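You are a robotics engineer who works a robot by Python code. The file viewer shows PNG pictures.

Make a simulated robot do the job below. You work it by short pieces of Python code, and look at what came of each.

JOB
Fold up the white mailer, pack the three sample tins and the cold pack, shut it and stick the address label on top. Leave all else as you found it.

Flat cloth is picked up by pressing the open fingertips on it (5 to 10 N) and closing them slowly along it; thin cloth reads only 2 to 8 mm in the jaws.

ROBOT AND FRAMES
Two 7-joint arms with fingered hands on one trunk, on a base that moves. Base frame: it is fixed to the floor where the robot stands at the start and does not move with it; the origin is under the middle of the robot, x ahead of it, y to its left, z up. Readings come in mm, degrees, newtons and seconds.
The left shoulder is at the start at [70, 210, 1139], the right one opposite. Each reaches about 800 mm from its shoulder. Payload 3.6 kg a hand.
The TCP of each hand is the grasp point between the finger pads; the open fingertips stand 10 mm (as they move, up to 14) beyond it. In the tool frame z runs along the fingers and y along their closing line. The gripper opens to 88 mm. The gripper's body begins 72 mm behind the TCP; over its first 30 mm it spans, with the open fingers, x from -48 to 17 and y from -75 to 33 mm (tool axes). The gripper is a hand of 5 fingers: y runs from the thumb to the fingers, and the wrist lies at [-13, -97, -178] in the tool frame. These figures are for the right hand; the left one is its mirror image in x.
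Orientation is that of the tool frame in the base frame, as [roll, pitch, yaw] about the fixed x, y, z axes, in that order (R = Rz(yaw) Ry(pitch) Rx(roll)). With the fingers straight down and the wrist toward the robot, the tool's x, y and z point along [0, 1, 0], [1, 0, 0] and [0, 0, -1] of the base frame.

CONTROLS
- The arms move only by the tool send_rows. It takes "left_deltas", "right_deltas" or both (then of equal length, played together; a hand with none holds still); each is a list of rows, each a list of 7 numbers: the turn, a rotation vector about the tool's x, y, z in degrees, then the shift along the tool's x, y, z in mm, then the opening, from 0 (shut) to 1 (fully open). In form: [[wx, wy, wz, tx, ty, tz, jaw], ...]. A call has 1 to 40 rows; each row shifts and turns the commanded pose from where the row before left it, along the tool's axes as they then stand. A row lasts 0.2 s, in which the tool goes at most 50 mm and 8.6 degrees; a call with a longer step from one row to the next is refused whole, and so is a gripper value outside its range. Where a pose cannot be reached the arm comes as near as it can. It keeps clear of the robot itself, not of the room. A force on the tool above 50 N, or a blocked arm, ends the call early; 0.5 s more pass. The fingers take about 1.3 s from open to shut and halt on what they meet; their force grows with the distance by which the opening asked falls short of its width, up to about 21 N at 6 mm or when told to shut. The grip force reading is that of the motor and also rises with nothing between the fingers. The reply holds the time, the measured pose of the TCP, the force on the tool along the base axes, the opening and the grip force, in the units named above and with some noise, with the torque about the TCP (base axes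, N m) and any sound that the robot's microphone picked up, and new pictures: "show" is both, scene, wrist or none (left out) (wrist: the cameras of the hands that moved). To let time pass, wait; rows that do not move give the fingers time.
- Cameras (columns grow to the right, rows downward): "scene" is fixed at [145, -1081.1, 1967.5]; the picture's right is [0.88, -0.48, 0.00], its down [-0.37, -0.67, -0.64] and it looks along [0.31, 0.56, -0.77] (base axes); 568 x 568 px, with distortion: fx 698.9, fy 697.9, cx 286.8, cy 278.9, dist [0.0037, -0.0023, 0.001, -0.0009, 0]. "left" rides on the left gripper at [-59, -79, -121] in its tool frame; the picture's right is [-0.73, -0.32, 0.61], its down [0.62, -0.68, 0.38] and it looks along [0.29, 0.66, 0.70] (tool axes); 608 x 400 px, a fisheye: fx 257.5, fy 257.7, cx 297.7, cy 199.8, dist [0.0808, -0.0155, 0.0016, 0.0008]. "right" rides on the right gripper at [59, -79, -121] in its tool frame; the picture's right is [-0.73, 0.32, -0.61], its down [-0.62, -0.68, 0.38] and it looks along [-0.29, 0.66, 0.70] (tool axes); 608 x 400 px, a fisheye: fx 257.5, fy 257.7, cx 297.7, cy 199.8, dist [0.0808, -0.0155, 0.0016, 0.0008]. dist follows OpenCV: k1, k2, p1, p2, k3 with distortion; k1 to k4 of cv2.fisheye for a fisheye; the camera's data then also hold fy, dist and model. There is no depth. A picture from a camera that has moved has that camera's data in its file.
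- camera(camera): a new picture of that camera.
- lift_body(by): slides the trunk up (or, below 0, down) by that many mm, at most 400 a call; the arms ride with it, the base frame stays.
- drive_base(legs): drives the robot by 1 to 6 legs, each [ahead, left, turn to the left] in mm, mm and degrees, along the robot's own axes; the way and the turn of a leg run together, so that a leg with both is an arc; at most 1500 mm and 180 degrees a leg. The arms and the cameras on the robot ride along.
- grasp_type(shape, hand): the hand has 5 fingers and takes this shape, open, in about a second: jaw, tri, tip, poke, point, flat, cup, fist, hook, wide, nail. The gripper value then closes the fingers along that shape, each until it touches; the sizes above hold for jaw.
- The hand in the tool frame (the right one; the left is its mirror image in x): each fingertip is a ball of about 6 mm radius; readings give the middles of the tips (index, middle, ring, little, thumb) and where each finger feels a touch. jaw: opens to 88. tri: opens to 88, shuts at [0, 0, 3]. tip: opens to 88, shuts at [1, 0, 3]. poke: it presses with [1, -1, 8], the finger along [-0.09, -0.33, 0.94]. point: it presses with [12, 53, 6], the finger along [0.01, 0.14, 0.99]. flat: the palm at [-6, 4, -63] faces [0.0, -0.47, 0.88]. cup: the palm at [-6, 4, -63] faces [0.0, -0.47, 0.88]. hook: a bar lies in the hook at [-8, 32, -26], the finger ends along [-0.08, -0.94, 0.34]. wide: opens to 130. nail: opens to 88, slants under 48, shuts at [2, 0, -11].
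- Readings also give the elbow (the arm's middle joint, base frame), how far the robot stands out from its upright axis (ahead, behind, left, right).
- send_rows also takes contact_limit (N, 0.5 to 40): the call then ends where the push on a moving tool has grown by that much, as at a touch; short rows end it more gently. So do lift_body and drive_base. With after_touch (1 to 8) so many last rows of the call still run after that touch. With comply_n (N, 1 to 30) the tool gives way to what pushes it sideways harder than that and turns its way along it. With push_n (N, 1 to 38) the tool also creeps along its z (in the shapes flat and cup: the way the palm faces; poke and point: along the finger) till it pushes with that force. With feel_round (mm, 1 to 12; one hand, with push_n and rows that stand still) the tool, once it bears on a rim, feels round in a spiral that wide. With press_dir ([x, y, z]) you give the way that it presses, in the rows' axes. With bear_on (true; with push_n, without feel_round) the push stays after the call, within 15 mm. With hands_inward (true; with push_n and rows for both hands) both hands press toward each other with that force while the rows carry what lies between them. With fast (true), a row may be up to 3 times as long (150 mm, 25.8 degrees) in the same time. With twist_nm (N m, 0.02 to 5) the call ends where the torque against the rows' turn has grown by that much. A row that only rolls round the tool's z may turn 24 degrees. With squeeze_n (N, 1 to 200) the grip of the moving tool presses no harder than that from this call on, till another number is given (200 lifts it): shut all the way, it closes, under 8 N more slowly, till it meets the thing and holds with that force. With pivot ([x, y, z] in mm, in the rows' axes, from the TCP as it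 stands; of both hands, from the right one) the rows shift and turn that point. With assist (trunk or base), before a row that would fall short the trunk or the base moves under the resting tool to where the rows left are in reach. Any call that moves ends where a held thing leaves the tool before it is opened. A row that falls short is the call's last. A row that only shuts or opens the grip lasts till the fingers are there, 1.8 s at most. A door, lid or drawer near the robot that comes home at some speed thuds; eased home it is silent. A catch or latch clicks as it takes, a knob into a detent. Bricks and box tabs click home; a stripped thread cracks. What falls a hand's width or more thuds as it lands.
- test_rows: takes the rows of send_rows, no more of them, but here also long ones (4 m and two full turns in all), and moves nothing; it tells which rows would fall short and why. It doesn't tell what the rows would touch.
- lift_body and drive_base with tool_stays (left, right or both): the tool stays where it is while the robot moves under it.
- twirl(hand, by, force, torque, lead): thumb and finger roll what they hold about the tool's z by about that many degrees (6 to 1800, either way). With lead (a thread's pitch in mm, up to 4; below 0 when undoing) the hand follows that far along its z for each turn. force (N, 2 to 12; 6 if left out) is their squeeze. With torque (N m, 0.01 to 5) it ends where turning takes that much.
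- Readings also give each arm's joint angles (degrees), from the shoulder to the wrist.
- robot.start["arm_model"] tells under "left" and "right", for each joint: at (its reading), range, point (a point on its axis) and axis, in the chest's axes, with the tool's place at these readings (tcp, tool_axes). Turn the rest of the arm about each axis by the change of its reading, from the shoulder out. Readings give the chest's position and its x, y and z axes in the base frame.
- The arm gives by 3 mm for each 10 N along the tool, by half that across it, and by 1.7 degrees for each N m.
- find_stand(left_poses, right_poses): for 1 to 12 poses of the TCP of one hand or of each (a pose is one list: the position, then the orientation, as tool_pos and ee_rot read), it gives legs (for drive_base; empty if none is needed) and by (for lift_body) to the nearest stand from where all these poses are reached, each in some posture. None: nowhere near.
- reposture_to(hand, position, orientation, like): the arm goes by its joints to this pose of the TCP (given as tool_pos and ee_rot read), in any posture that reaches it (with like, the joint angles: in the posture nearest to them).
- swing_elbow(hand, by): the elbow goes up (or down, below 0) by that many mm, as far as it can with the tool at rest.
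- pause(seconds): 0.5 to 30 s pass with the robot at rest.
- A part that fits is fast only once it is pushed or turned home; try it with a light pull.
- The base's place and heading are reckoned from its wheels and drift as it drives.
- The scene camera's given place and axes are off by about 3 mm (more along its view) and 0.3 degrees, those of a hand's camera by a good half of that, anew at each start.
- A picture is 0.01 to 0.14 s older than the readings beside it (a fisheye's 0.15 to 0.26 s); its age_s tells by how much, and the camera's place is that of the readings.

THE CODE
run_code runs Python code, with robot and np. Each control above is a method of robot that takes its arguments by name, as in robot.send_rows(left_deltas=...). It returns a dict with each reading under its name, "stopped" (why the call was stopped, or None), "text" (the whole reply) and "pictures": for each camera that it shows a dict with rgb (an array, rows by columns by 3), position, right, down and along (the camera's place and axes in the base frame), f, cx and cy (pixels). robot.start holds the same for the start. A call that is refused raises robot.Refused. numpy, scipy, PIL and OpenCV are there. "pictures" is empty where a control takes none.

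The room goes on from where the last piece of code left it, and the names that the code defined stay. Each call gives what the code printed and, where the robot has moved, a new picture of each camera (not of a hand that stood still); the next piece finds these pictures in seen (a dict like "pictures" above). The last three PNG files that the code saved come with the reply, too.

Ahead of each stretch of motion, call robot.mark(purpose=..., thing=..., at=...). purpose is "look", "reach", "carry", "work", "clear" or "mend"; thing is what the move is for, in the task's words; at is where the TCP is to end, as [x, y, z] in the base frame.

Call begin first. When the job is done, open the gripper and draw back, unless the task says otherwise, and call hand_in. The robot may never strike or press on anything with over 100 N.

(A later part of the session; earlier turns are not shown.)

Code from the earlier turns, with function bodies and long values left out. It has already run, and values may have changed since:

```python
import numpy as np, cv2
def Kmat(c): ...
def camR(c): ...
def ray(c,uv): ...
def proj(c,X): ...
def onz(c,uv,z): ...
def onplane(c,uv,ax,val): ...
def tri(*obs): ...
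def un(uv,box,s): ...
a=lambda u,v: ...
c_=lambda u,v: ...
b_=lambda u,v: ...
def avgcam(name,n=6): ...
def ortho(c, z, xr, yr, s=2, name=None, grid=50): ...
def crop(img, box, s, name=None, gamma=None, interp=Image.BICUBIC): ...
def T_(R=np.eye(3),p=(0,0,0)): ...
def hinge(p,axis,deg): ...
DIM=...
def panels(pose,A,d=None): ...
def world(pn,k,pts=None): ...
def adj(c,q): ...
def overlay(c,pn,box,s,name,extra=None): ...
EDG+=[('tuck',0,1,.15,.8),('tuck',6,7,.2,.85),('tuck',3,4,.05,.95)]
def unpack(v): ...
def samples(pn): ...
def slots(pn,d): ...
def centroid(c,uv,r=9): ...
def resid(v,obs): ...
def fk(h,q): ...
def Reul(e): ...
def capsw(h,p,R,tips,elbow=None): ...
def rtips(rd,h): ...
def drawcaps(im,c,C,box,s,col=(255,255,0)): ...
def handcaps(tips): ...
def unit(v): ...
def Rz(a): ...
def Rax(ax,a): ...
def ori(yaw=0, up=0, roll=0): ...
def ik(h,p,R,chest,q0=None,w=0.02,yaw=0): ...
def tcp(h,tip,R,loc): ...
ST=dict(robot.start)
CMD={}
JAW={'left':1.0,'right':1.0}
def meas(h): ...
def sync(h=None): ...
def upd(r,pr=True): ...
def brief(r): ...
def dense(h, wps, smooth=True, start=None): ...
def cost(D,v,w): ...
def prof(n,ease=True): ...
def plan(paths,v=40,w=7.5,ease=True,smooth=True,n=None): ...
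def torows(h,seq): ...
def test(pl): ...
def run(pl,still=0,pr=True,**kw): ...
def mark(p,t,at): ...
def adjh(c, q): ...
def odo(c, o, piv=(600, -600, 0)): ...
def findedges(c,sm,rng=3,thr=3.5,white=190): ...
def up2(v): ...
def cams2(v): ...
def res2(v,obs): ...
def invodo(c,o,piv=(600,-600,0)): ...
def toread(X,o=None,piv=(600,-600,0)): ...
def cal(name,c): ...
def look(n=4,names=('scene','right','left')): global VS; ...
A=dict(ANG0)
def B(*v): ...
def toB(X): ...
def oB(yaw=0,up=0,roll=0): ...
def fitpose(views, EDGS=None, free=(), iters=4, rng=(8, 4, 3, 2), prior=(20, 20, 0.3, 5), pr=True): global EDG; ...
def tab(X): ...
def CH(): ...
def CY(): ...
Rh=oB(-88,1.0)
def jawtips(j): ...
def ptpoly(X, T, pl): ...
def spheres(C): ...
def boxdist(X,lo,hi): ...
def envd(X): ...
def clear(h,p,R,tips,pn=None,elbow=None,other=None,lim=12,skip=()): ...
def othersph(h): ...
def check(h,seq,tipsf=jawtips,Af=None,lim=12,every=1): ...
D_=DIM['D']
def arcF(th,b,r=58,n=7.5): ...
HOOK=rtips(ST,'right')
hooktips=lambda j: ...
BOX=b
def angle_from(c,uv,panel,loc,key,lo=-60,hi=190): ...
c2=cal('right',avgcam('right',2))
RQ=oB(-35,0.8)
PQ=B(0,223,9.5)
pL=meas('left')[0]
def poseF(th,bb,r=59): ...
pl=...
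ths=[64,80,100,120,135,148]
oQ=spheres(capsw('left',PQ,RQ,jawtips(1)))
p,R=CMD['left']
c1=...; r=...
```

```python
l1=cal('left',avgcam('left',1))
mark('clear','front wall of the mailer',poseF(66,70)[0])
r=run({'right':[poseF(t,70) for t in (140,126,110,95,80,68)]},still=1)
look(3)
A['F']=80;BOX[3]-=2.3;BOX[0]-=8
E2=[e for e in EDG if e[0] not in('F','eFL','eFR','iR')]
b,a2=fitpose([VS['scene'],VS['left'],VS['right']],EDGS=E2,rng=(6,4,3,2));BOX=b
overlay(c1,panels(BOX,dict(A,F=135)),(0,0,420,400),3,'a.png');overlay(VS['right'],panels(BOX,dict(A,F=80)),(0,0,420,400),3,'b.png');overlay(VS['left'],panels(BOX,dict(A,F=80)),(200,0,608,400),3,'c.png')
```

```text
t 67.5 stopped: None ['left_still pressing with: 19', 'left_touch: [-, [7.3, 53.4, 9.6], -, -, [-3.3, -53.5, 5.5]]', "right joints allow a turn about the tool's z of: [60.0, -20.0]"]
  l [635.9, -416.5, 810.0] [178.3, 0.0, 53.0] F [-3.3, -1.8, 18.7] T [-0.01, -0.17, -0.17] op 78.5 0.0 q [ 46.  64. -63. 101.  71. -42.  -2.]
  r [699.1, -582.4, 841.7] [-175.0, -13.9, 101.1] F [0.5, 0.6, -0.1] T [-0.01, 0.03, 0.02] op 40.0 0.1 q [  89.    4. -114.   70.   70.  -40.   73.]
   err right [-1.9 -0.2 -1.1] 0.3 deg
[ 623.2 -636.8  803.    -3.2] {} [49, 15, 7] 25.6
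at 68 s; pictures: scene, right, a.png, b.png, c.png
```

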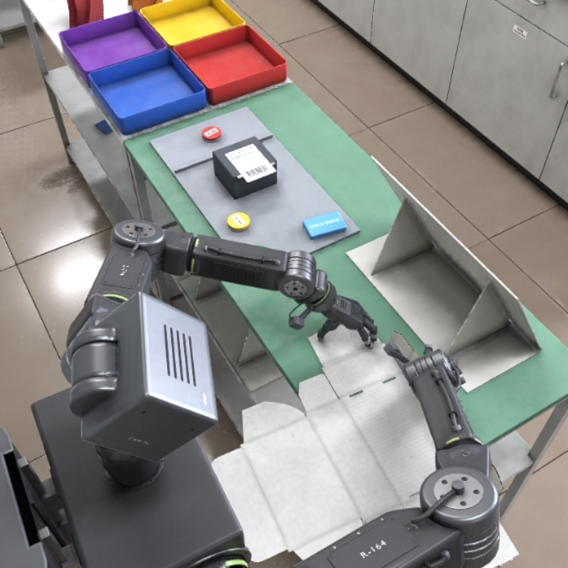

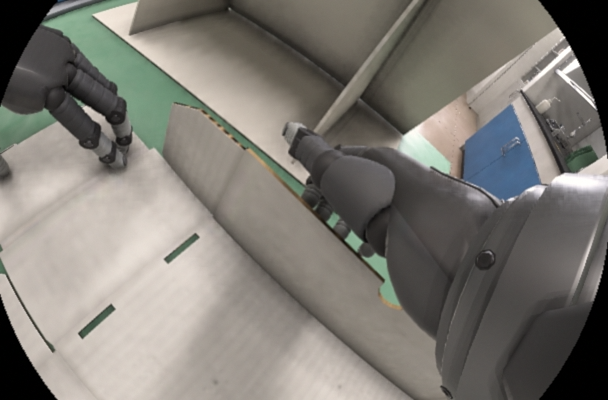

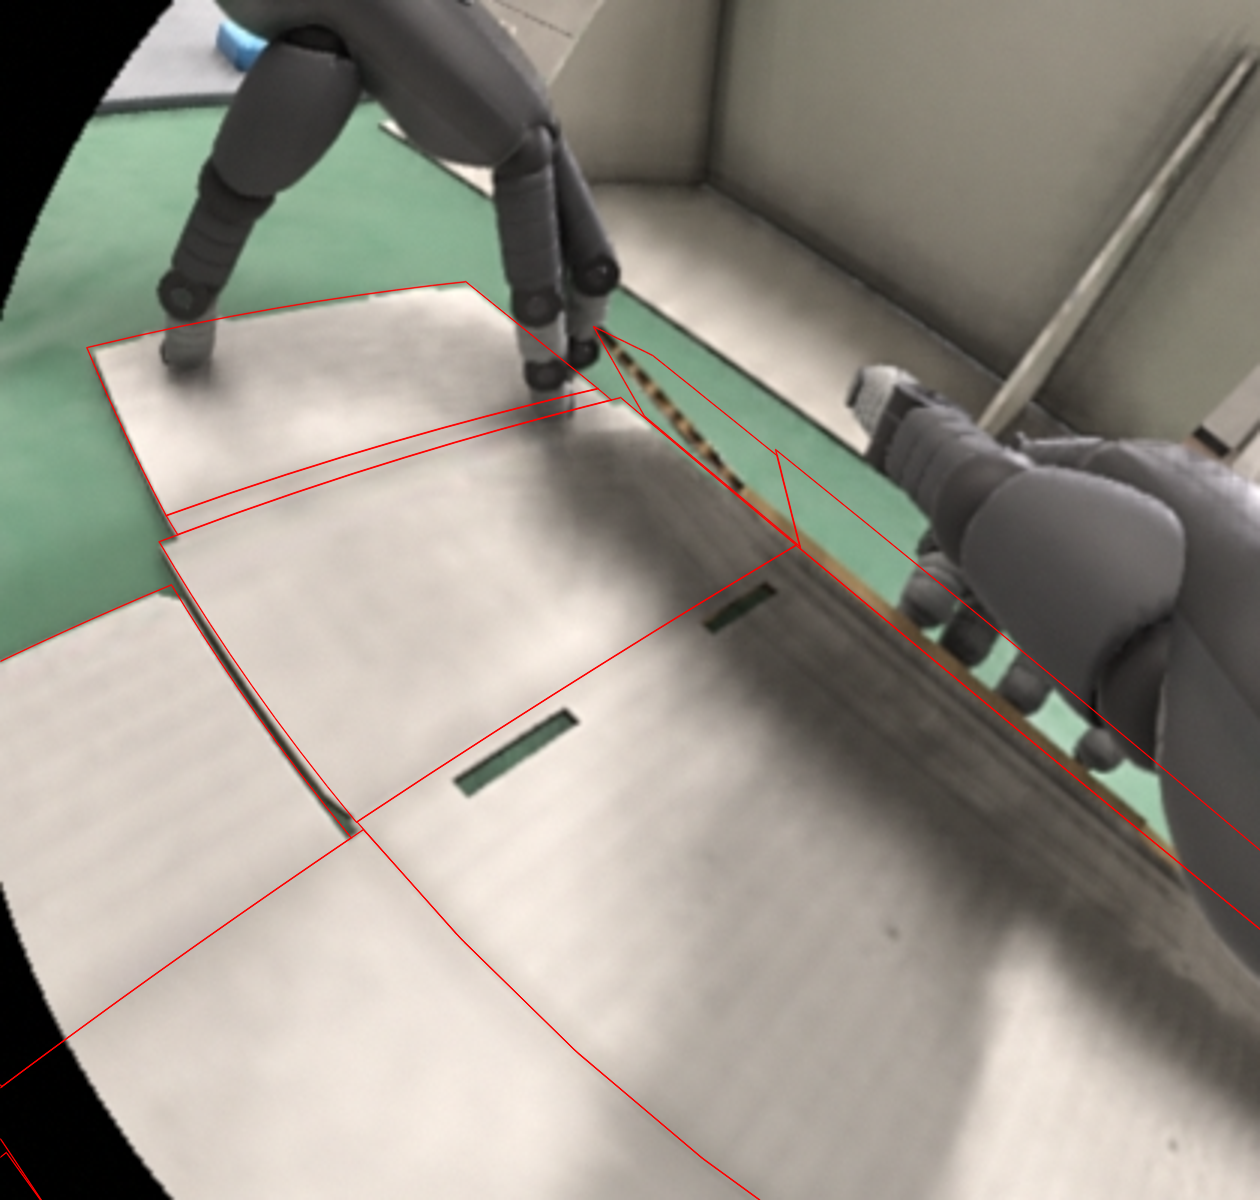

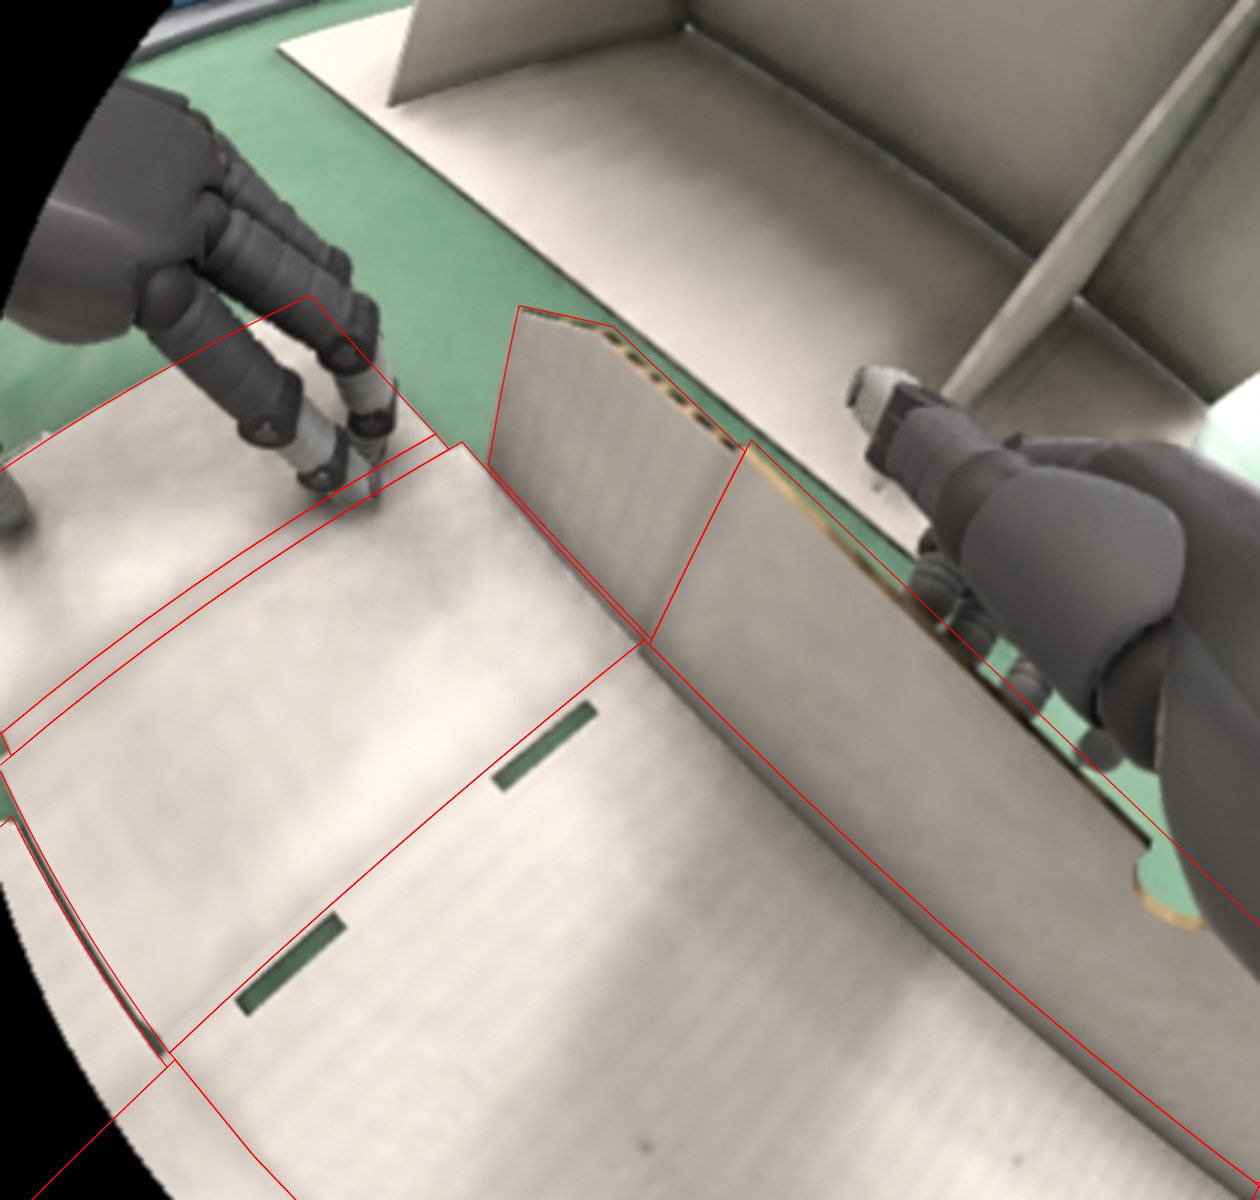

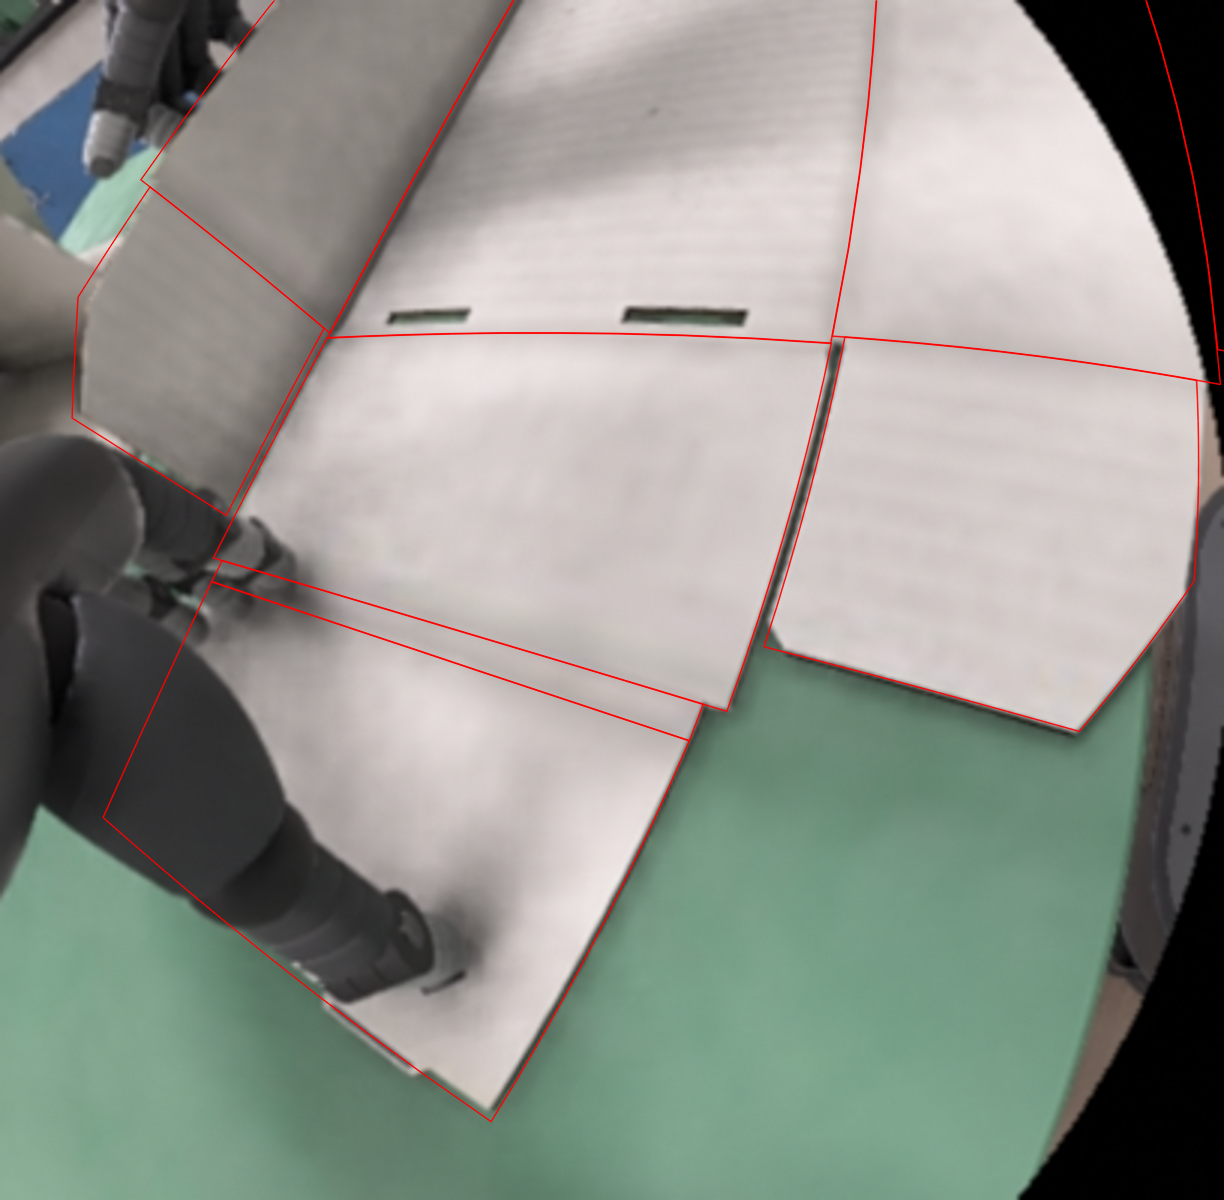

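```python
A['F']=81.5
FLAT=np.array([[9,86,-25],[-9,89,-17],[-26,88,-20],[-44,72,-36],[35,20,-45.]]);flattips=lambda j:FLAT
sync('right');p,R=CMD['right']
Rb=oB(55,55);pre=tcp('right',B(-300,-135,-22),Rb,FLAT[1])
wps=[(B(70,40,105),oB(16,-5,12)),(B(-120,-130,100),oB(35,15,5)),(pre+[10,5,55],oB(52,48)),(pre,Rb)]
pl=plan({'right':wps},v=48,w=8);check('right',pl['right'],hooktips,lim=25);r=test(pl)
```

```text
0 [73. 56. 55.] q [  89.    6. -109.   72.   69.  -44.   71.] e0 m29 ['rack-f2 22', 'F-t0 12']
1 [72. 49. 88.] q [  91.    8. -106.   75.   70.  -49.   69.] e0 m31 ['F-t1 25']
2 [ 60.  20. 105.] q [  93.   16. -105.   86.   65.  -50.   71.] e0 m31 []
3 [ 32. -16. 104.] q [  92.   26. -104.  100.   55.  -50.   74.] e0 m31 []
4 [  0. -49. 104.] q [  90.   35. -103.  112.   47.  -51.   76.] e0 m30 []
5 [-34. -80. 103.] q [  88.   43. -103.  123.   39.  -52.   77.] e0 m21 []
6 [ -70. -107.  102.] q [  84.   52. -103.  134.   32.  -52.   76.] e0 m10 []
7 [-111. -128.  100.] q [  79.   60. -102.  143.   22.  -52.   75.] e0 m1 []
8 [-155. -135.   93.] q [  76.   67. -110.  144.    6.  -37.   78.] e26 m0 []
9 [-197. -140.   74.] q [  59.   73. -111.  144.  -38.  -31.  100.] e34 m0 []
10 [-235. -144.   49.] q [  48.   73. -117.  144.  -67.  -41.  111.] e23 m0 []
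11 [-270. -148.   20.] q [  35.   73. -115.  144.  -77.  -45.  108.] e0 m0 []
12 [-300. -151.  -15.] q [  25.   69. -114.  133.  -98.  -50.  120.] e0 m11 ['dR-t2 18']
13 [-321. -155.  -55.] q [  19.   64. -113.  119. -114.  -57.  131.] e0 m24 []
14 [-327. -159.  -89.] q [  15.   59. -110.  107. -122.  -62.  140.] e0 m19 []
15 [-329. -160. -105.] q [  12.   56. -107.  101. -126.  -65.  145.] e0 m16 []
test 16 rows: right hand would fall short: row 9, 10, 11, 12, 13, 14, 15 (row 9: joint 4 at its end (1 is at the shoulder); short by 37.0 mm and 6.0 degrees; another posture of the arm reaches the last pose; with assist the robot looks for a place from which the rows are in reach)
right fingertips at the last pose, as now bent (base frame): [[284.0, -770.0, 728.0], [299.0, -775.0, 728.0], [308.0, -790.0, 726.0], [310.0, -811.0, 727.0], [251.0, -757.0, 751.0]]
at 70 s; pictures: scene
```

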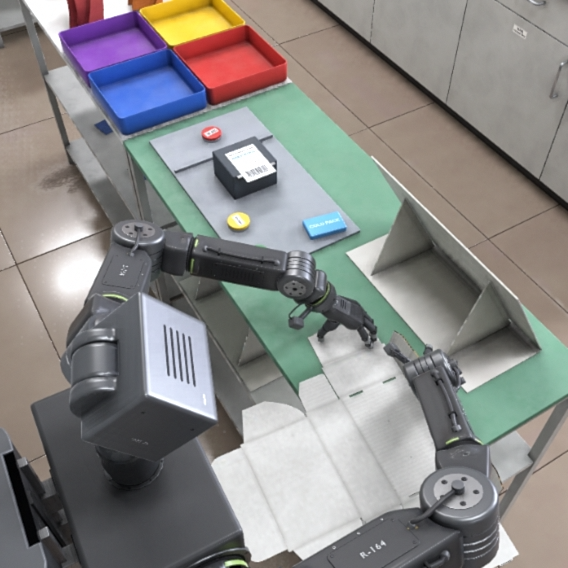

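```python
pre=tcp('right',B(-285,-150,-22),Rb,FLAT[1])
wps=[(B(68,40,90),oB(16,-8,12)),(B(-40,-130,60),oB(35,5,8)),(pre+[50,-40,85],oB(52,35)),(pre,Rb)]
pl=plan({'right':wps},v=48,w=8);r=test(pl)
def arcB(th,b,r,n=7.5): t=np.radians(th);return B(-D_-r*np.cos(t)-n*np.sin(t),b,r*np.sin(t)-n*np.cos(t))
def poseB(th,tips):
    rr=np.interp(th,[0,25,50,75,88],[180,175,125,72,58]);bb=np.interp(th,[0,25,50,85],[25,35,60,85])
    R=oB(np.interp(th,[0,40,90,138],[55,50,35,22]),np.interp(th,[0,30,90,138],[55,48,20,-5]))
    # leading fingertip touches
    t=np.radians(th);nrm=Rz(BOX[3])@np.array([np.sin(t),0,np.cos(t)]);k=int(np.argmax((tips[:4]@R.T)@nrm))
    return (tcp('right',arcB(th,bb,rr),R,tips[k]),R,1.0)
def check2(h,seq,tips,Al,q=None,lim=12):
    q=q if q is not None else ST[h+'_joint angles'];o=othersph('left' if h=='right' else 'right')
    for i,(p,R,j) in enumerate(seq):
        q,e,mg,el=ik(h,p,R,CH(),q,yaw=CY(),w=0.1);a2=dict(A);a2.update(Al[i] if Al else {})
        print(i,Al[i] if Al else '',np.round(toB(p)),'q',np.round(q),'e%.0f m%.0f'%(e,mg),clear(h,p,R,tips(j),panels(BOX,a2),el,o,lim))
    return q
q=check2('right',pl['right'],hooktips,None,lim=25)
ths=[0,0,10,20,30,45,60,75,90,105,120,138]
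seq=[poseB(t,FLAT) for t in ths];seq[0]=(seq[0][0]-[0,0,15],seq[0][1],1)
q=check2('right',seq,flattips,[{'B':t} for t in ths],q)
```

```text
test 16 rows: every row is in reach
right fingertips at the last pose, as now bent (base frame): [[298.0, -786.0, 728.0], [313.0, -791.0, 728.0], [322.0, -806.0, 726.0], [325.0, -827.0, 727.0], [265.0, -773.0, 751.0]]
0  [72. 55. 54.] q [  89.    6. -109.   71.   70.  -45.   70.] e0 m29 ['rack-f2 22', 'F-t0 12']
1  [70. 45. 86.] q [  91.    8. -105.   74.   74.  -50.   66.] e0 m31 ['F-t1 21']
2  [55.  7. 87.] q [  91.   17. -105.   86.   68.  -49.   66.] e0 m32 ['F-t1 14']
3  [ 34. -33.  82.] q [  90.   27. -104.   97.   61.  -47.   65.] e0 m34 ['F-t2 13']
4  [ 11. -71.  75.] q [  87.   36. -104.  106.   56.  -46.   63.] e0 m35 ['F-f2 23']
5  [ -15. -107.   67.] q [  84.   45. -103.  115.   50.  -44.   60.] e0 m29 []
6  [ -48. -135.   58.] q [  79.   55. -102.  123.   42.  -41.   58.] e0 m21 []
7  [ -87. -156.   47.] q [ 70.  64. -99. 131.  27. -36.  60.] e0 m13 []
8  [-127. -174.   37.] q [ 59.  72. -97. 137.  10. -30.  65.] e0 m7 []
9  [-167. -189.   25.] q [ 45.  79. -93. 140. -15. -24.  78.] e0 m4 []
10  [-208. -202.   10.] q [ 32.  83. -92. 140. -56. -22. 106.] e0 m4 []
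11  [-247. -211.  -10.] q [ 24.  84. -97. 136. -93. -30. 130.] e0 m8 []
12  [-275. -210.  -34.] q [  20.   79. -101.  127. -112.  -41.  141.] e0 m17 []
13  [-295. -197.  -65.] q [  16.   70. -103.  116. -122.  -52.  145.] e0 m27 []
14  [-308. -183.  -92.] q [  13.   62. -104.  105. -127.  -60.  148.] e0 m21 []
15  [-314. -175. -105.] q [  11.   58. -103.  100. -129.  -64.  149.] e0 m17 []
0 {'B': 0} [-259.   -4. -107.] q [  14.   35.  -95.   97. -113.  -46.  134.] e0 m35 []
1 {'B': 0} [-259.   -4.  -92.] q [  14.   36.  -95.  101. -111.  -45.  131.] e0 m36 ['lid-t0 -0']
2 {'B': 10} [-290.   14.  -59.] q [   8.   37.  -92.  111. -101.  -41.  114.] e0 m33 ['lid-t2 -0', 'tuck-t0 4']
3 {'B': 20} [-283.   16.  -27.] q [  6.  38. -89. 120. -89. -38. 100.] e0 m24 ['lid-t2 0', 'tuck-t0 9']
4 {'B': 30} [-264.   22.   -3.] q [  9.  37. -87. 125. -73. -39.  86.] e0 m19 ['lid-t2 0']
5 {'B': 45} [-224.   61.   16.] q [ 19.  27. -87. 126. -46. -49.  67.] e0 m18 ['lid-t3 0', 'dL-t1 11']
6 {'B': 60} [-191.   43.   20.] q [ 22.  28. -83. 129. -31. -56.  60.] e0 m15 ['lid-t2 0']
7 {'B': 75} [-166.   54.   10.] q [ 23.  21. -78. 124. -21. -63.  54.] e0 m18 ['B-t2 -0', 'lid-t2 0']
8 {'B': 90} [-154.   63.    9.] q [ 20.  14. -72. 121. -16. -72.  46.] e0 m9 ['B-t2 0', 'lid-t3 7']
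9 {'B': 105} [-146.   65.   20.] q [ 12.   3. -60. 119. -14. -81.  32.] e0 m0 ['B-t2 -0', 'lid-t2 9', 'eBL-t1 11']
10 {'B': 120} [-136.   69.   27.] q [ -7. -23. -42. 115. -28. -81.   3.] e0 m0 ['B-t2 0', 'lid-t2 9', 'eBL-t1 9']
11 {'B': 138} [-124.   76.   32.] q [ -4. -23. -41. 111. -28. -81.   9.] e28 m0 ['B-t2 -0', 'lid-t2 9', 'eBL-t1 7']
at 72 s; pictures: scene
```

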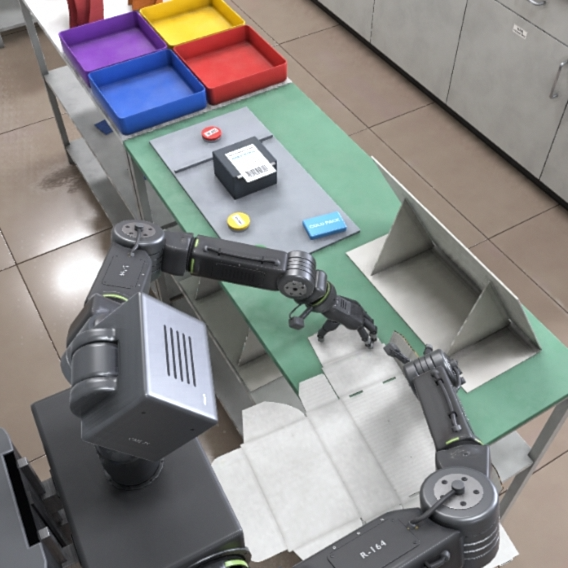

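```python
mark('reach','back wall of the mailer',pre)
r=run(pl)
r=upd(robot.grasp_type(shape='flat',hand='right'));print(r['right_fingertips'],r['right_opening']);JAW['right']=1.0
FLAT=rtips(ST,'right')
```

```text
t 76.0 stopped: None ['left_still pressing with: 19', 'left_touch: [-, [7.1, 52.7, 8.1], -, -, [-3.4, -54.9, 6.5]]', "right joints allow a turn about the tool's z of: [70.0, -150.0]"]
  l [635.3, -416.1, 811.3] [178.3, -0.3, 53.3] F [-1.8, 0.3, 18.5] T [-0.08, -0.27, -0.01] op 78.4 0.1 q [ 46.  63. -63. 100.  70. -42.  -2.]
  r [299.4, -792.6, 697.4] [124.5, 0.1, 141.5] F [-0.4, 0.6, -0.8] T [-0.01, -0.04, -0.02] op 40.0 0.0 q [  23.   55. -120.   99. -121.  -70.  144.]
   err right [-0.8  1.5 -1. ] 0.6 deg
t 76.9 stopped: None ['left_still pressing with: 19', 'left_touch: [-, [6.8, 51.8, 10.6], -, -, [-3.1, -54.2, 5.5]]']
  l [635.5, -416.2, 811.3] [178.3, -0.3, 53.3] F [-1.3, -0.2, 19.5] T [-0.06, -0.22, -0.06] op 79.1 0.0 q [ 46.  63. -63. 100.  70. -42.  -2.]
  r [299.7, -792.8, 697.4] [124.7, 0.1, 141.5] F [0.8, 0.6, -0.1] T [-0.05, 0.0, 0.0] op 80.4 0.0 q [  23.   55. -120.   99. -121.  -70.  144.]
[[8.9, 79.3, -19.6], [-9.2, 84.8, -11.7], [-26.7, 75.5, -13.8], [-45.1, 59.1, -27.3], [35.5, 46.6, -39.2]] 80.4
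at 77 s; pictures: scene, right
```

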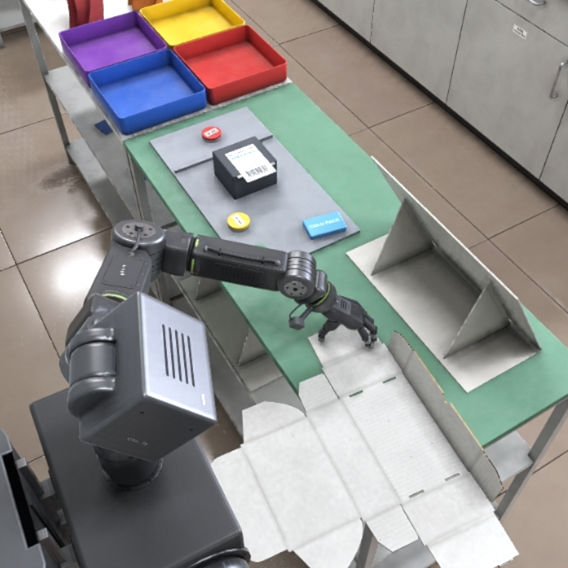

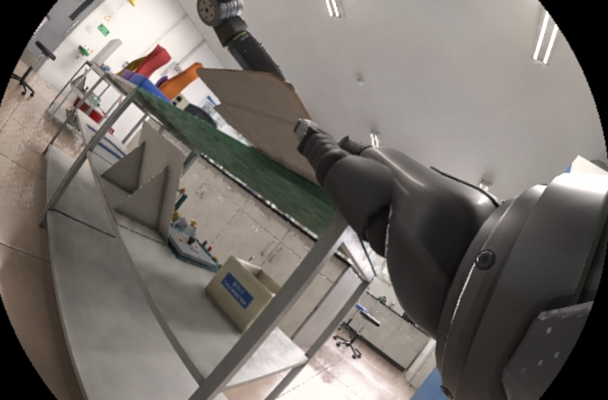

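```python
look(3);sync('right')
b,a2=fitpose([VS['scene'],VS['left']],EDGS=[e for e in EDG if e[0] not in('F','eFL','eFR')],free=('oR','iR'),rng=(4,3,2,2));BOX=b;A.update(a2)
print('F',angle_from(VS['left'],un((152,185),(200,0),3),'F',(D_+DIM['Hf'],113),'F'))
def touchpose(h,R,X,nrm,tips,k=1):
    # put fingertip k at X, then back off along -nrm so that the leading fingertip is where k would be
    tp=tips*[1 if h=='right' else -1,1,1];lead=((tp[:4]-tp[k])@R.T@nrm).max()
    return X-R@tp[k]-nrm*lead
def poseB(th):
    rr=np.interp(th,[0,25,50,75,88],[178,172,125,72,57]);bb=np.interp(th,[0,25,50,85],[28,38,62,88])
    R=oB(np.interp(th,[0,40,90,138],[55,50,42,36]),np.interp(th,[0,30,90,138],[60,54,30,12]))
    t=np.radians(th);nrm=Rz(BOX[3])@np.array([np.sin(t),0,np.cos(t)])
    return (touchpose('right',R,arcB(th,bb,rr),nrm,FLAT),R,1.0)
ths=[0,8,16,24,32,41,50,59,68,77,86,96,107,118,128,136]
seqB=[poseB(t) for t in ths]
p0,R0b,_=seqB[0]
ap=plan({'right':[(p0+[-8,-60,-16],R0b),(p0+[0,0,-10],R0b)]},v=40)['right']
q=check2('right',ap,flattips,None)
q=check2('right',seqB,flattips,[{'B':t} for t in ths],q)
test({'right':ap+seqB})
overlay(VS['scene'],panels(BOX,A),(210,300,560,568),4,'b.png')
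```

```text
[ 620.8 -638.8  799.3   -4. ] {'oR': np.float64(-1.4), 'iR': np.float64(1.7)} [79, 12] 27.4
F (np.float64(77.0), np.float64(1.4))
0  [-303. -159. -102.] q [  19.   54. -112.   99. -123.  -66.  145.] e0 m15 []
1  [-291. -123. -103.] q [  16.   49. -107.   98. -122.  -63.  144.] e0 m18 []
2  [-283.  -86. -103.] q [  15.   44. -104.   97. -121.  -60.  142.] e0 m21 []
3  [-277.  -49. -103.] q [  14.   39. -101.   94. -120.  -58.  140.] e0 m23 []
4  [-274.  -12.  -99.] q [  14.   34. -100.   94. -117.  -55.  137.] e0 m26 []
5  [-274.    7.  -97.] q [  13.   31.  -99.   93. -116.  -53.  135.] e0 m28 ['lid-f1 10', 'tuck-f0 11']
0 {'B': 0} [-274.    7.  -87.] q [  13.   32.  -98.   96. -115.  -52.  133.] e0 m29 ['lid-f1 -0', 'tuck-f0 1']
1 {'B': 8} [-273.    9.  -61.] q [  12.   35.  -96.  104. -110.  -48.  126.] e0 m33 ['lid-t1 0', 'tuck-f0 5']
2 {'B': 16} [-269.   11.  -37.] q [  11.   36.  -93.  111. -104.  -44.  117.] e0 m33 ['lid-t1 0', 'tuck-f0 8']
3 {'B': 24} [-261.   13.  -13.] q [  9.  37. -89. 117. -96. -41. 108.] e0 m27 ['lid-f2 -0']
4 {'B': 32} [-242.   18.    3.] q [ 10.  37. -86. 121. -85. -38.  99.] e0 m23 ['lid-f2 -0']
5 {'B': 41} [-219.   24.   14.] q [ 14.  36. -85. 124. -69. -39.  87.] e0 m20 ['lid-t2 0']
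6 {'B': 50} [-198.   30.   20.] q [ 18.  34. -85. 125. -56. -42.  78.] e0 m19 ['lid-t2 -0']
7 {'B': 59} [-178.   35.   19.] q [ 22.  32. -84. 124. -45. -45.  73.] e0 m20 ['lid-t2 0']
8 {'B': 68} [-161.   40.   14.] q [ 24.  30. -83. 122. -37. -47.  69.] e0 m22 ['B-t2 4', 'lid-t2 -0']
9 {'B': 77} [-149.   45.    7.] q [ 26.  27. -82. 120. -31. -50.  65.] e0 m24 ['B-t2 -0', 'lid-t2 3']
10 {'B': 86} [-141.   50.    4.] q [ 27.  25. -81. 119. -25. -53.  62.] e0 m25 ['B-t2 -0', 'lid-f2 8']
11 {'B': 96} [-135.   49.    8.] q [ 28.  23. -79. 120. -18. -58.  58.] e0 m23 ['B-t2 -0', 'lid-t2 10']
12 {'B': 107} [-127.   48.   13.] q [ 30.  21. -77. 120. -11. -63.  54.] e0 m18 ['B-t2 0', 'lid-t2 10']
13 {'B': 118} [-118.   48.   16.] q [ 31.  19. -74. 119.  -5. -67.  51.] e0 m14 ['B-t2 0', 'lid-t2 9']
14 {'B': 128} [-111.   48.   17.] q [ 33.  17. -73. 117.  -1. -71.  49.] e0 m10 ['B-t2 0', 'lid-t2 9']
15 {'B': 136} [-105.   48.   16.] q [ 35.  16. -73. 116.   3. -74.  49.] e0 m7 ['B-t2 0', 'lid-t2 8']
test 22 rows: every row is in reach
right fingertips at the last pose, as now bent (base frame): [[577.0, -535.0, 852.0], [595.0, -547.0, 849.0], [598.0, -566.0, 852.0], [591.0, -593.0, 858.0], [534.0, -534.0, 863.0]]
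at 81 s; pictures: scene, right, b.png
```

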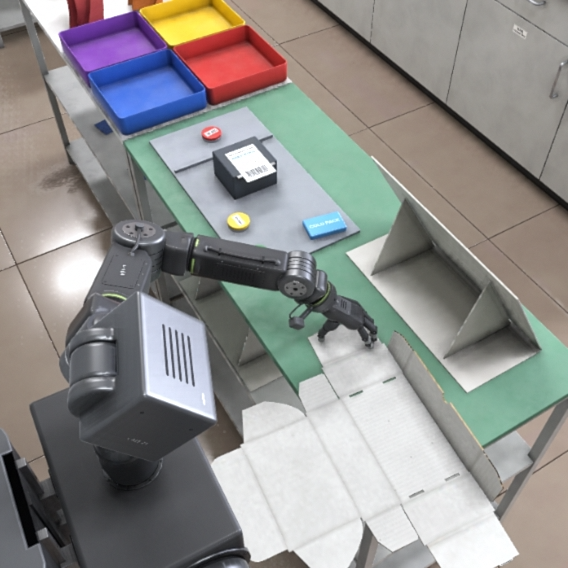

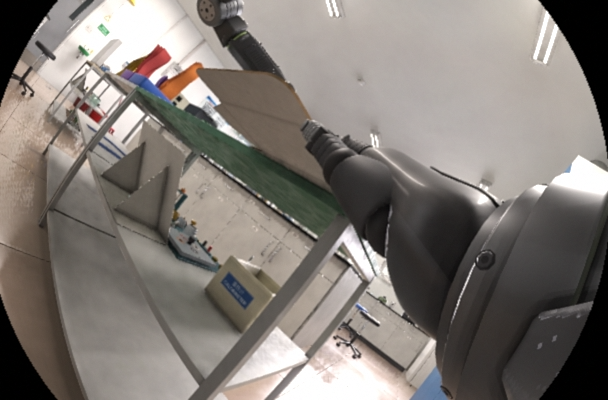

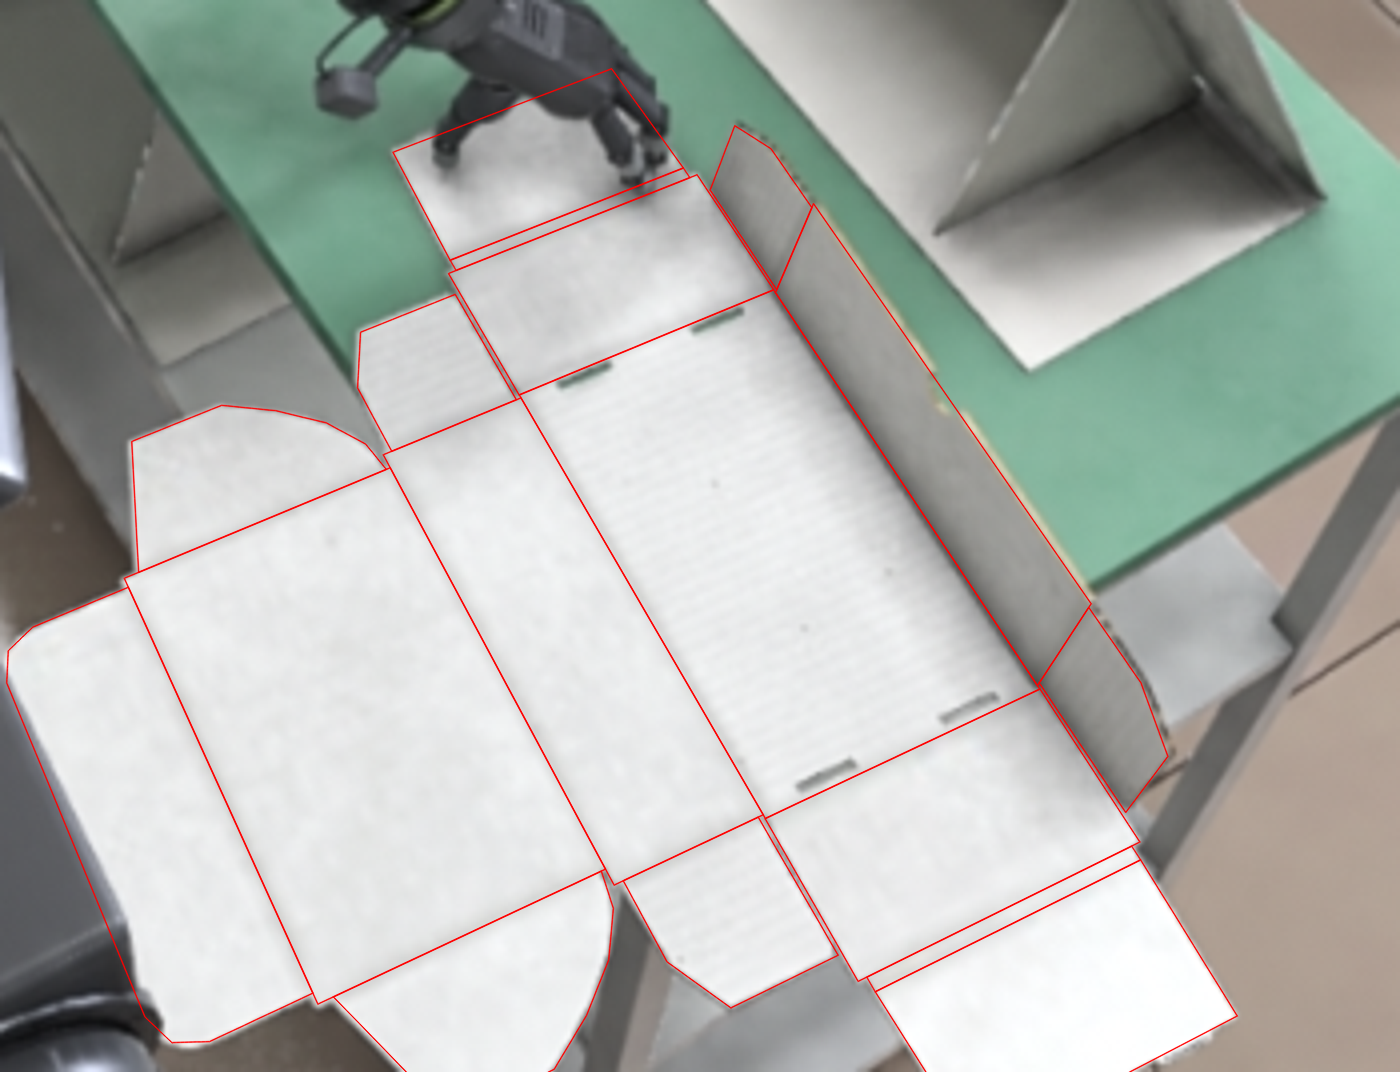

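```python
BOX[:3]=[623,-637,803.0]
b,a2=fitpose([VS['scene'],VS['left']],EDGS=[e for e in EDG if e[0] not in('F','eFL','eFR')],free=('oR','iR'),rng=(4,3,2,2),prior=(20,20,0.02,5));BOX=b;A.update(a2)
seqB=[poseB(t) for t in ths];p0,R0b,_=seqB[0]
ap=plan({'right':[(p0+[-8,-60,-16],R0b),(p0+[0,0,-10],R0b)]},v=40)['right']
mark('work','back wall of the mailer',seqB[6][0])
r=run({'right':ap+seqB[:7]},still=2)
look(2)
overlay(VS['scene'],panels(BOX,dict(A,B=50)),(180,290,560,568),4,'b.png');overlay(VS['left'],panels(BOX,dict(A,B=50)),(200,0,608,400),3,'c.png')
```

```text
[ 619.2 -639.2  803.    -3.8] {'oR': np.float64(-2.4), 'iR': np.float64(1.8)} [77, 0] 8.2
t 85.0 stopped: None ['left_mean force: [-1.67, 1.47, 19.84]', 'left_still pressing with: 19', 'left_touch: [[-8.2, 54.8, 4.8], [8.2, 53.0, 10.8], -, -, [-2.8, -52.5, 6.9]]', 'right_mean force: [-0.39, -0.29, -2.01]', 'right_touch: [-, [-7.9, 98.8, -23.1], -, -, -]', "right joints allow a turn about the tool's z of: [90.0, -140.0]"]
  l [635.2, -414.0, 810.4] [178.2, -0.1, 53.3] F [-1.1, 1.5, 20.6] T [-0.19, -0.15, -0.13] op 77.3 0.2 q [ 46.  63. -63. 100.  71. -42.  -2.]
  r [420.9, -594.2, 821.5] [134.2, 0.1, 134.6] F [-0.9, -0.5, -2.0] T [-0.04, 0.02, 0.02] op 0.0 0.1 q [ 26.  34. -94. 125. -56. -48.  84.]
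   err right [-2.4  1.5 -1.6] 0.2 deg
at 85 s; pictures: scene, right, b.png, c.png
```

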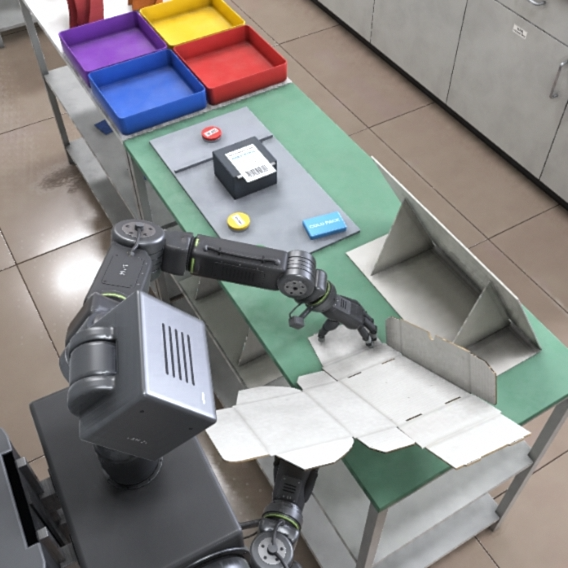

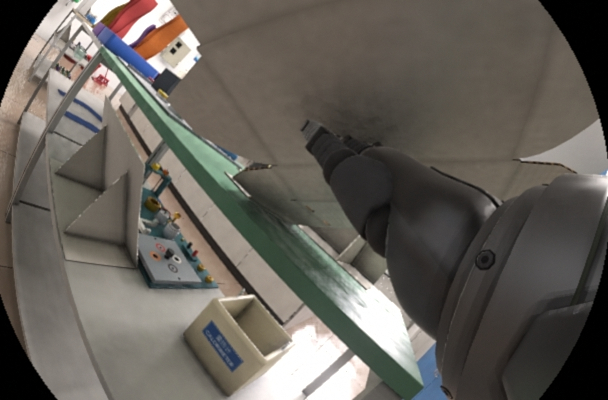

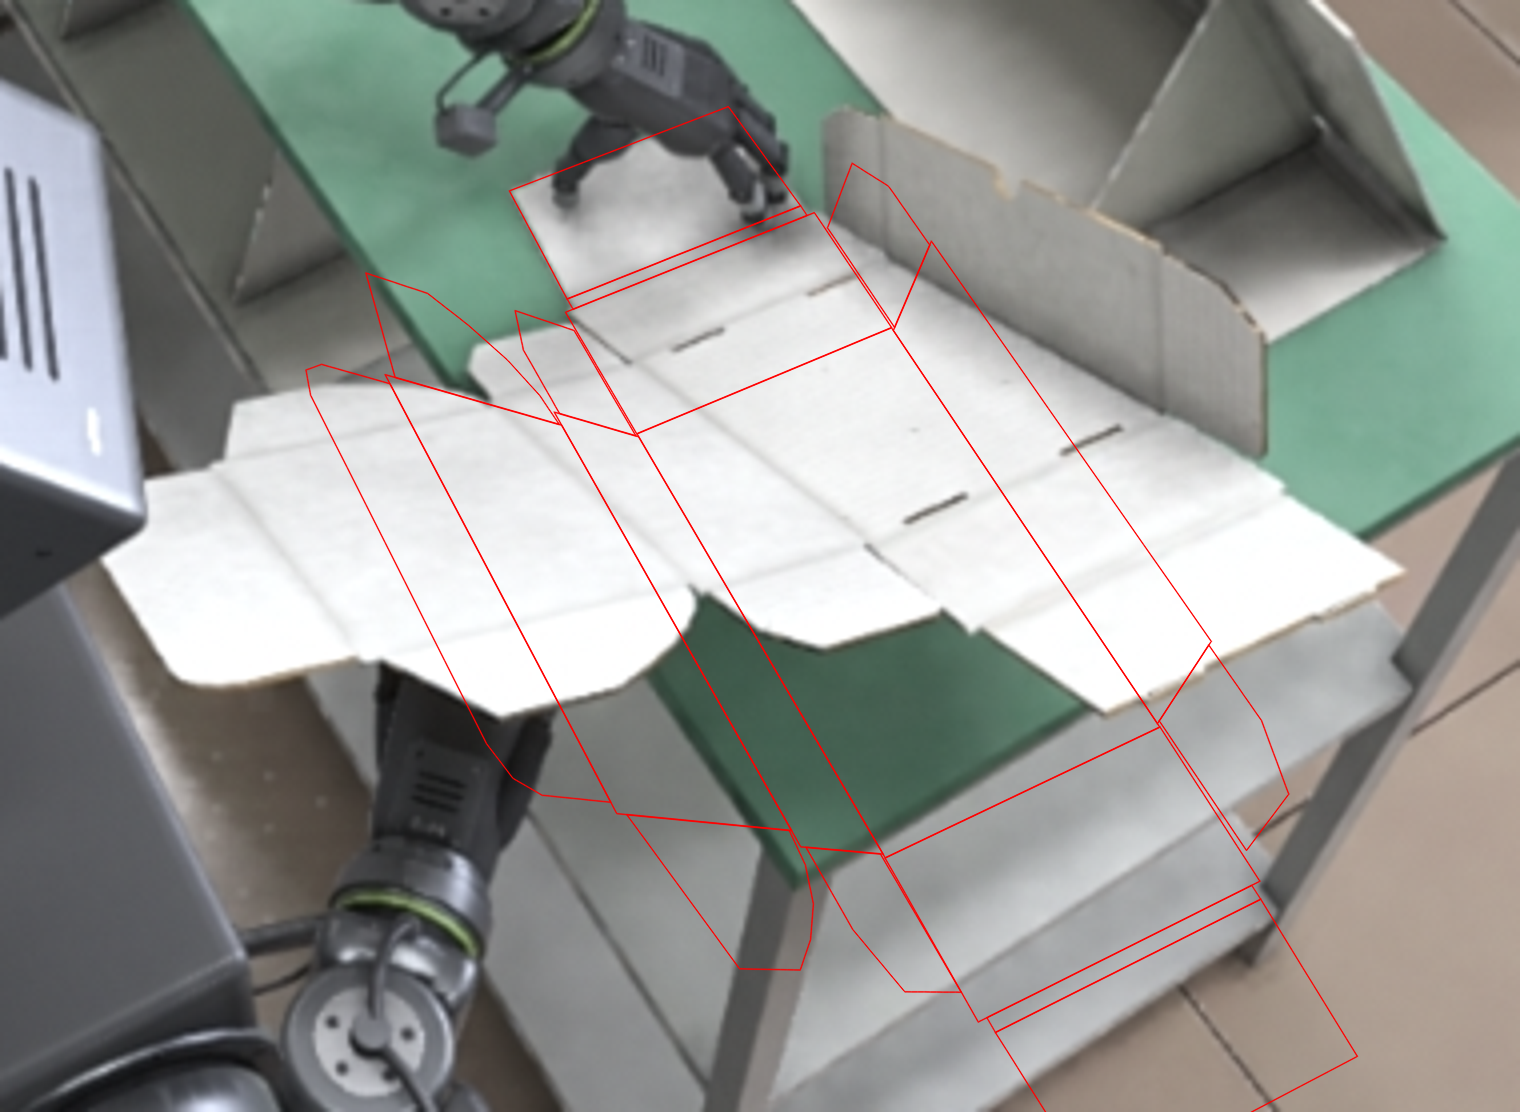

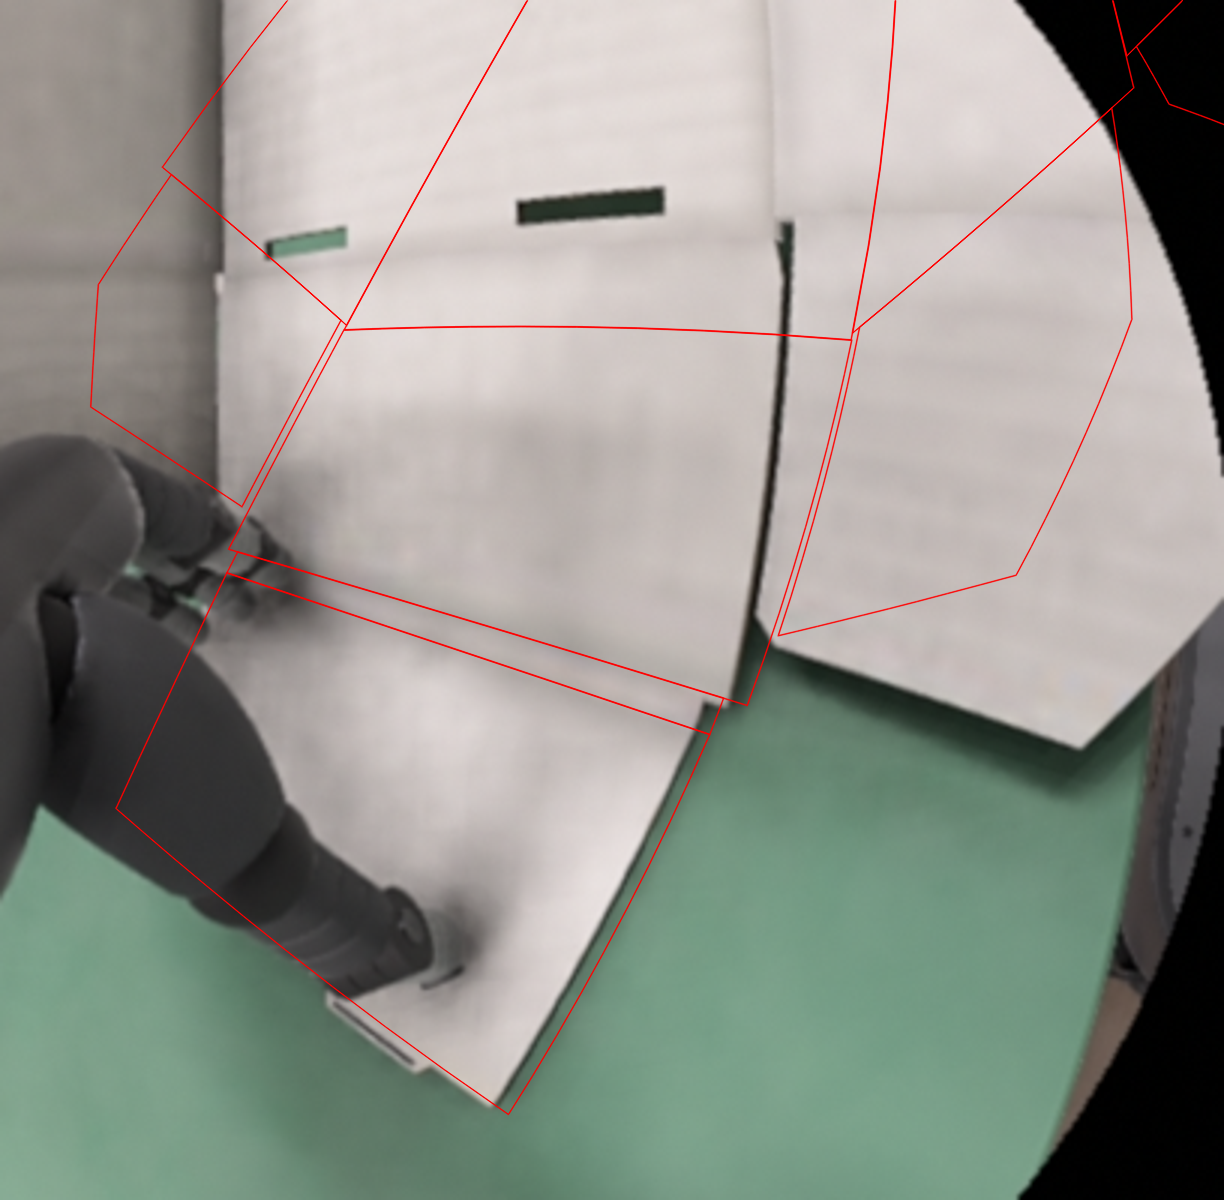

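```python
print(ST['right_fingertips'])
mark('mend','back wall of the mailer',p0+[0,0,-14])
r=run({'right':[seqB[5],seqB[4],seqB[3],seqB[2],seqB[1],seqB[0],(p0+[0,0,-16],R0b,1.0)]})
FLAT=rtips(ST,'right');print(FLAT)
look(2)
b,a2=fitpose([VS['scene'],VS['left']],EDGS=[e for e in EDG if e[0] not in('F','eFL','eFR','iL')],free=('oR','iR'),rng=(6,3,2,2),prior=(20,20,0.02,5))
overlay(VS['scene'],panels(b,A),(180,290,560,568),4,'b.png');overlay(VS['left'],panels(b,A),(200,0,608,400),3,'c.png')
```

```text
[[9.8, 81.6, -20.8], [-10.0, 91.4, -24.3], [-27.4, 81.9, -19.7], [-45.6, 62.7, -29.9], [33.8, 48.2, -39.4]]
t 87.4 stopped: None ['left_still pressing with: 19', 'left_touch: [-, [7.8, 51.6, 9.5], -, -, [-3.2, -54.0, 5.8]]', "right joints allow a turn about the tool's z of: [210.0, -200.0]"]
  l [635.1, -414.2, 810.1] [178.4, -0.3, 53.1] F [-1.0, -0.1, 19.0] T [0.0, -0.13, -0.1] op 76.1 0.1 q [ 46.  63. -63. 100.  70. -42.  -2.]
  r [346.4, -616.5, 701.1] [119.8, 0.1, 141.4] F [-0.2, 0.5, -0.4] T [0.0, 0.03, 0.01] op 0.0 0.0 q [  19.   30. -107.   93. -111.  -58.  133.]
   err right [ 0.  -2.4  0.9] 0.3 deg
[[  9.8  81.6 -20.8]
 [ -8.7  88.8 -16.8]
 [-27.4  81.9 -19.7]
 [-45.6  62.7 -29.9]
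 [ 33.8  48.2 -39.4]]
[ 620.3 -639.8  803.    -4.1] {'oR': np.float64(-1.2), 'iR': np.float64(0.3)} [72, 12] 22.3
at 88 s; pictures: scene, right, b.png, c.png
```

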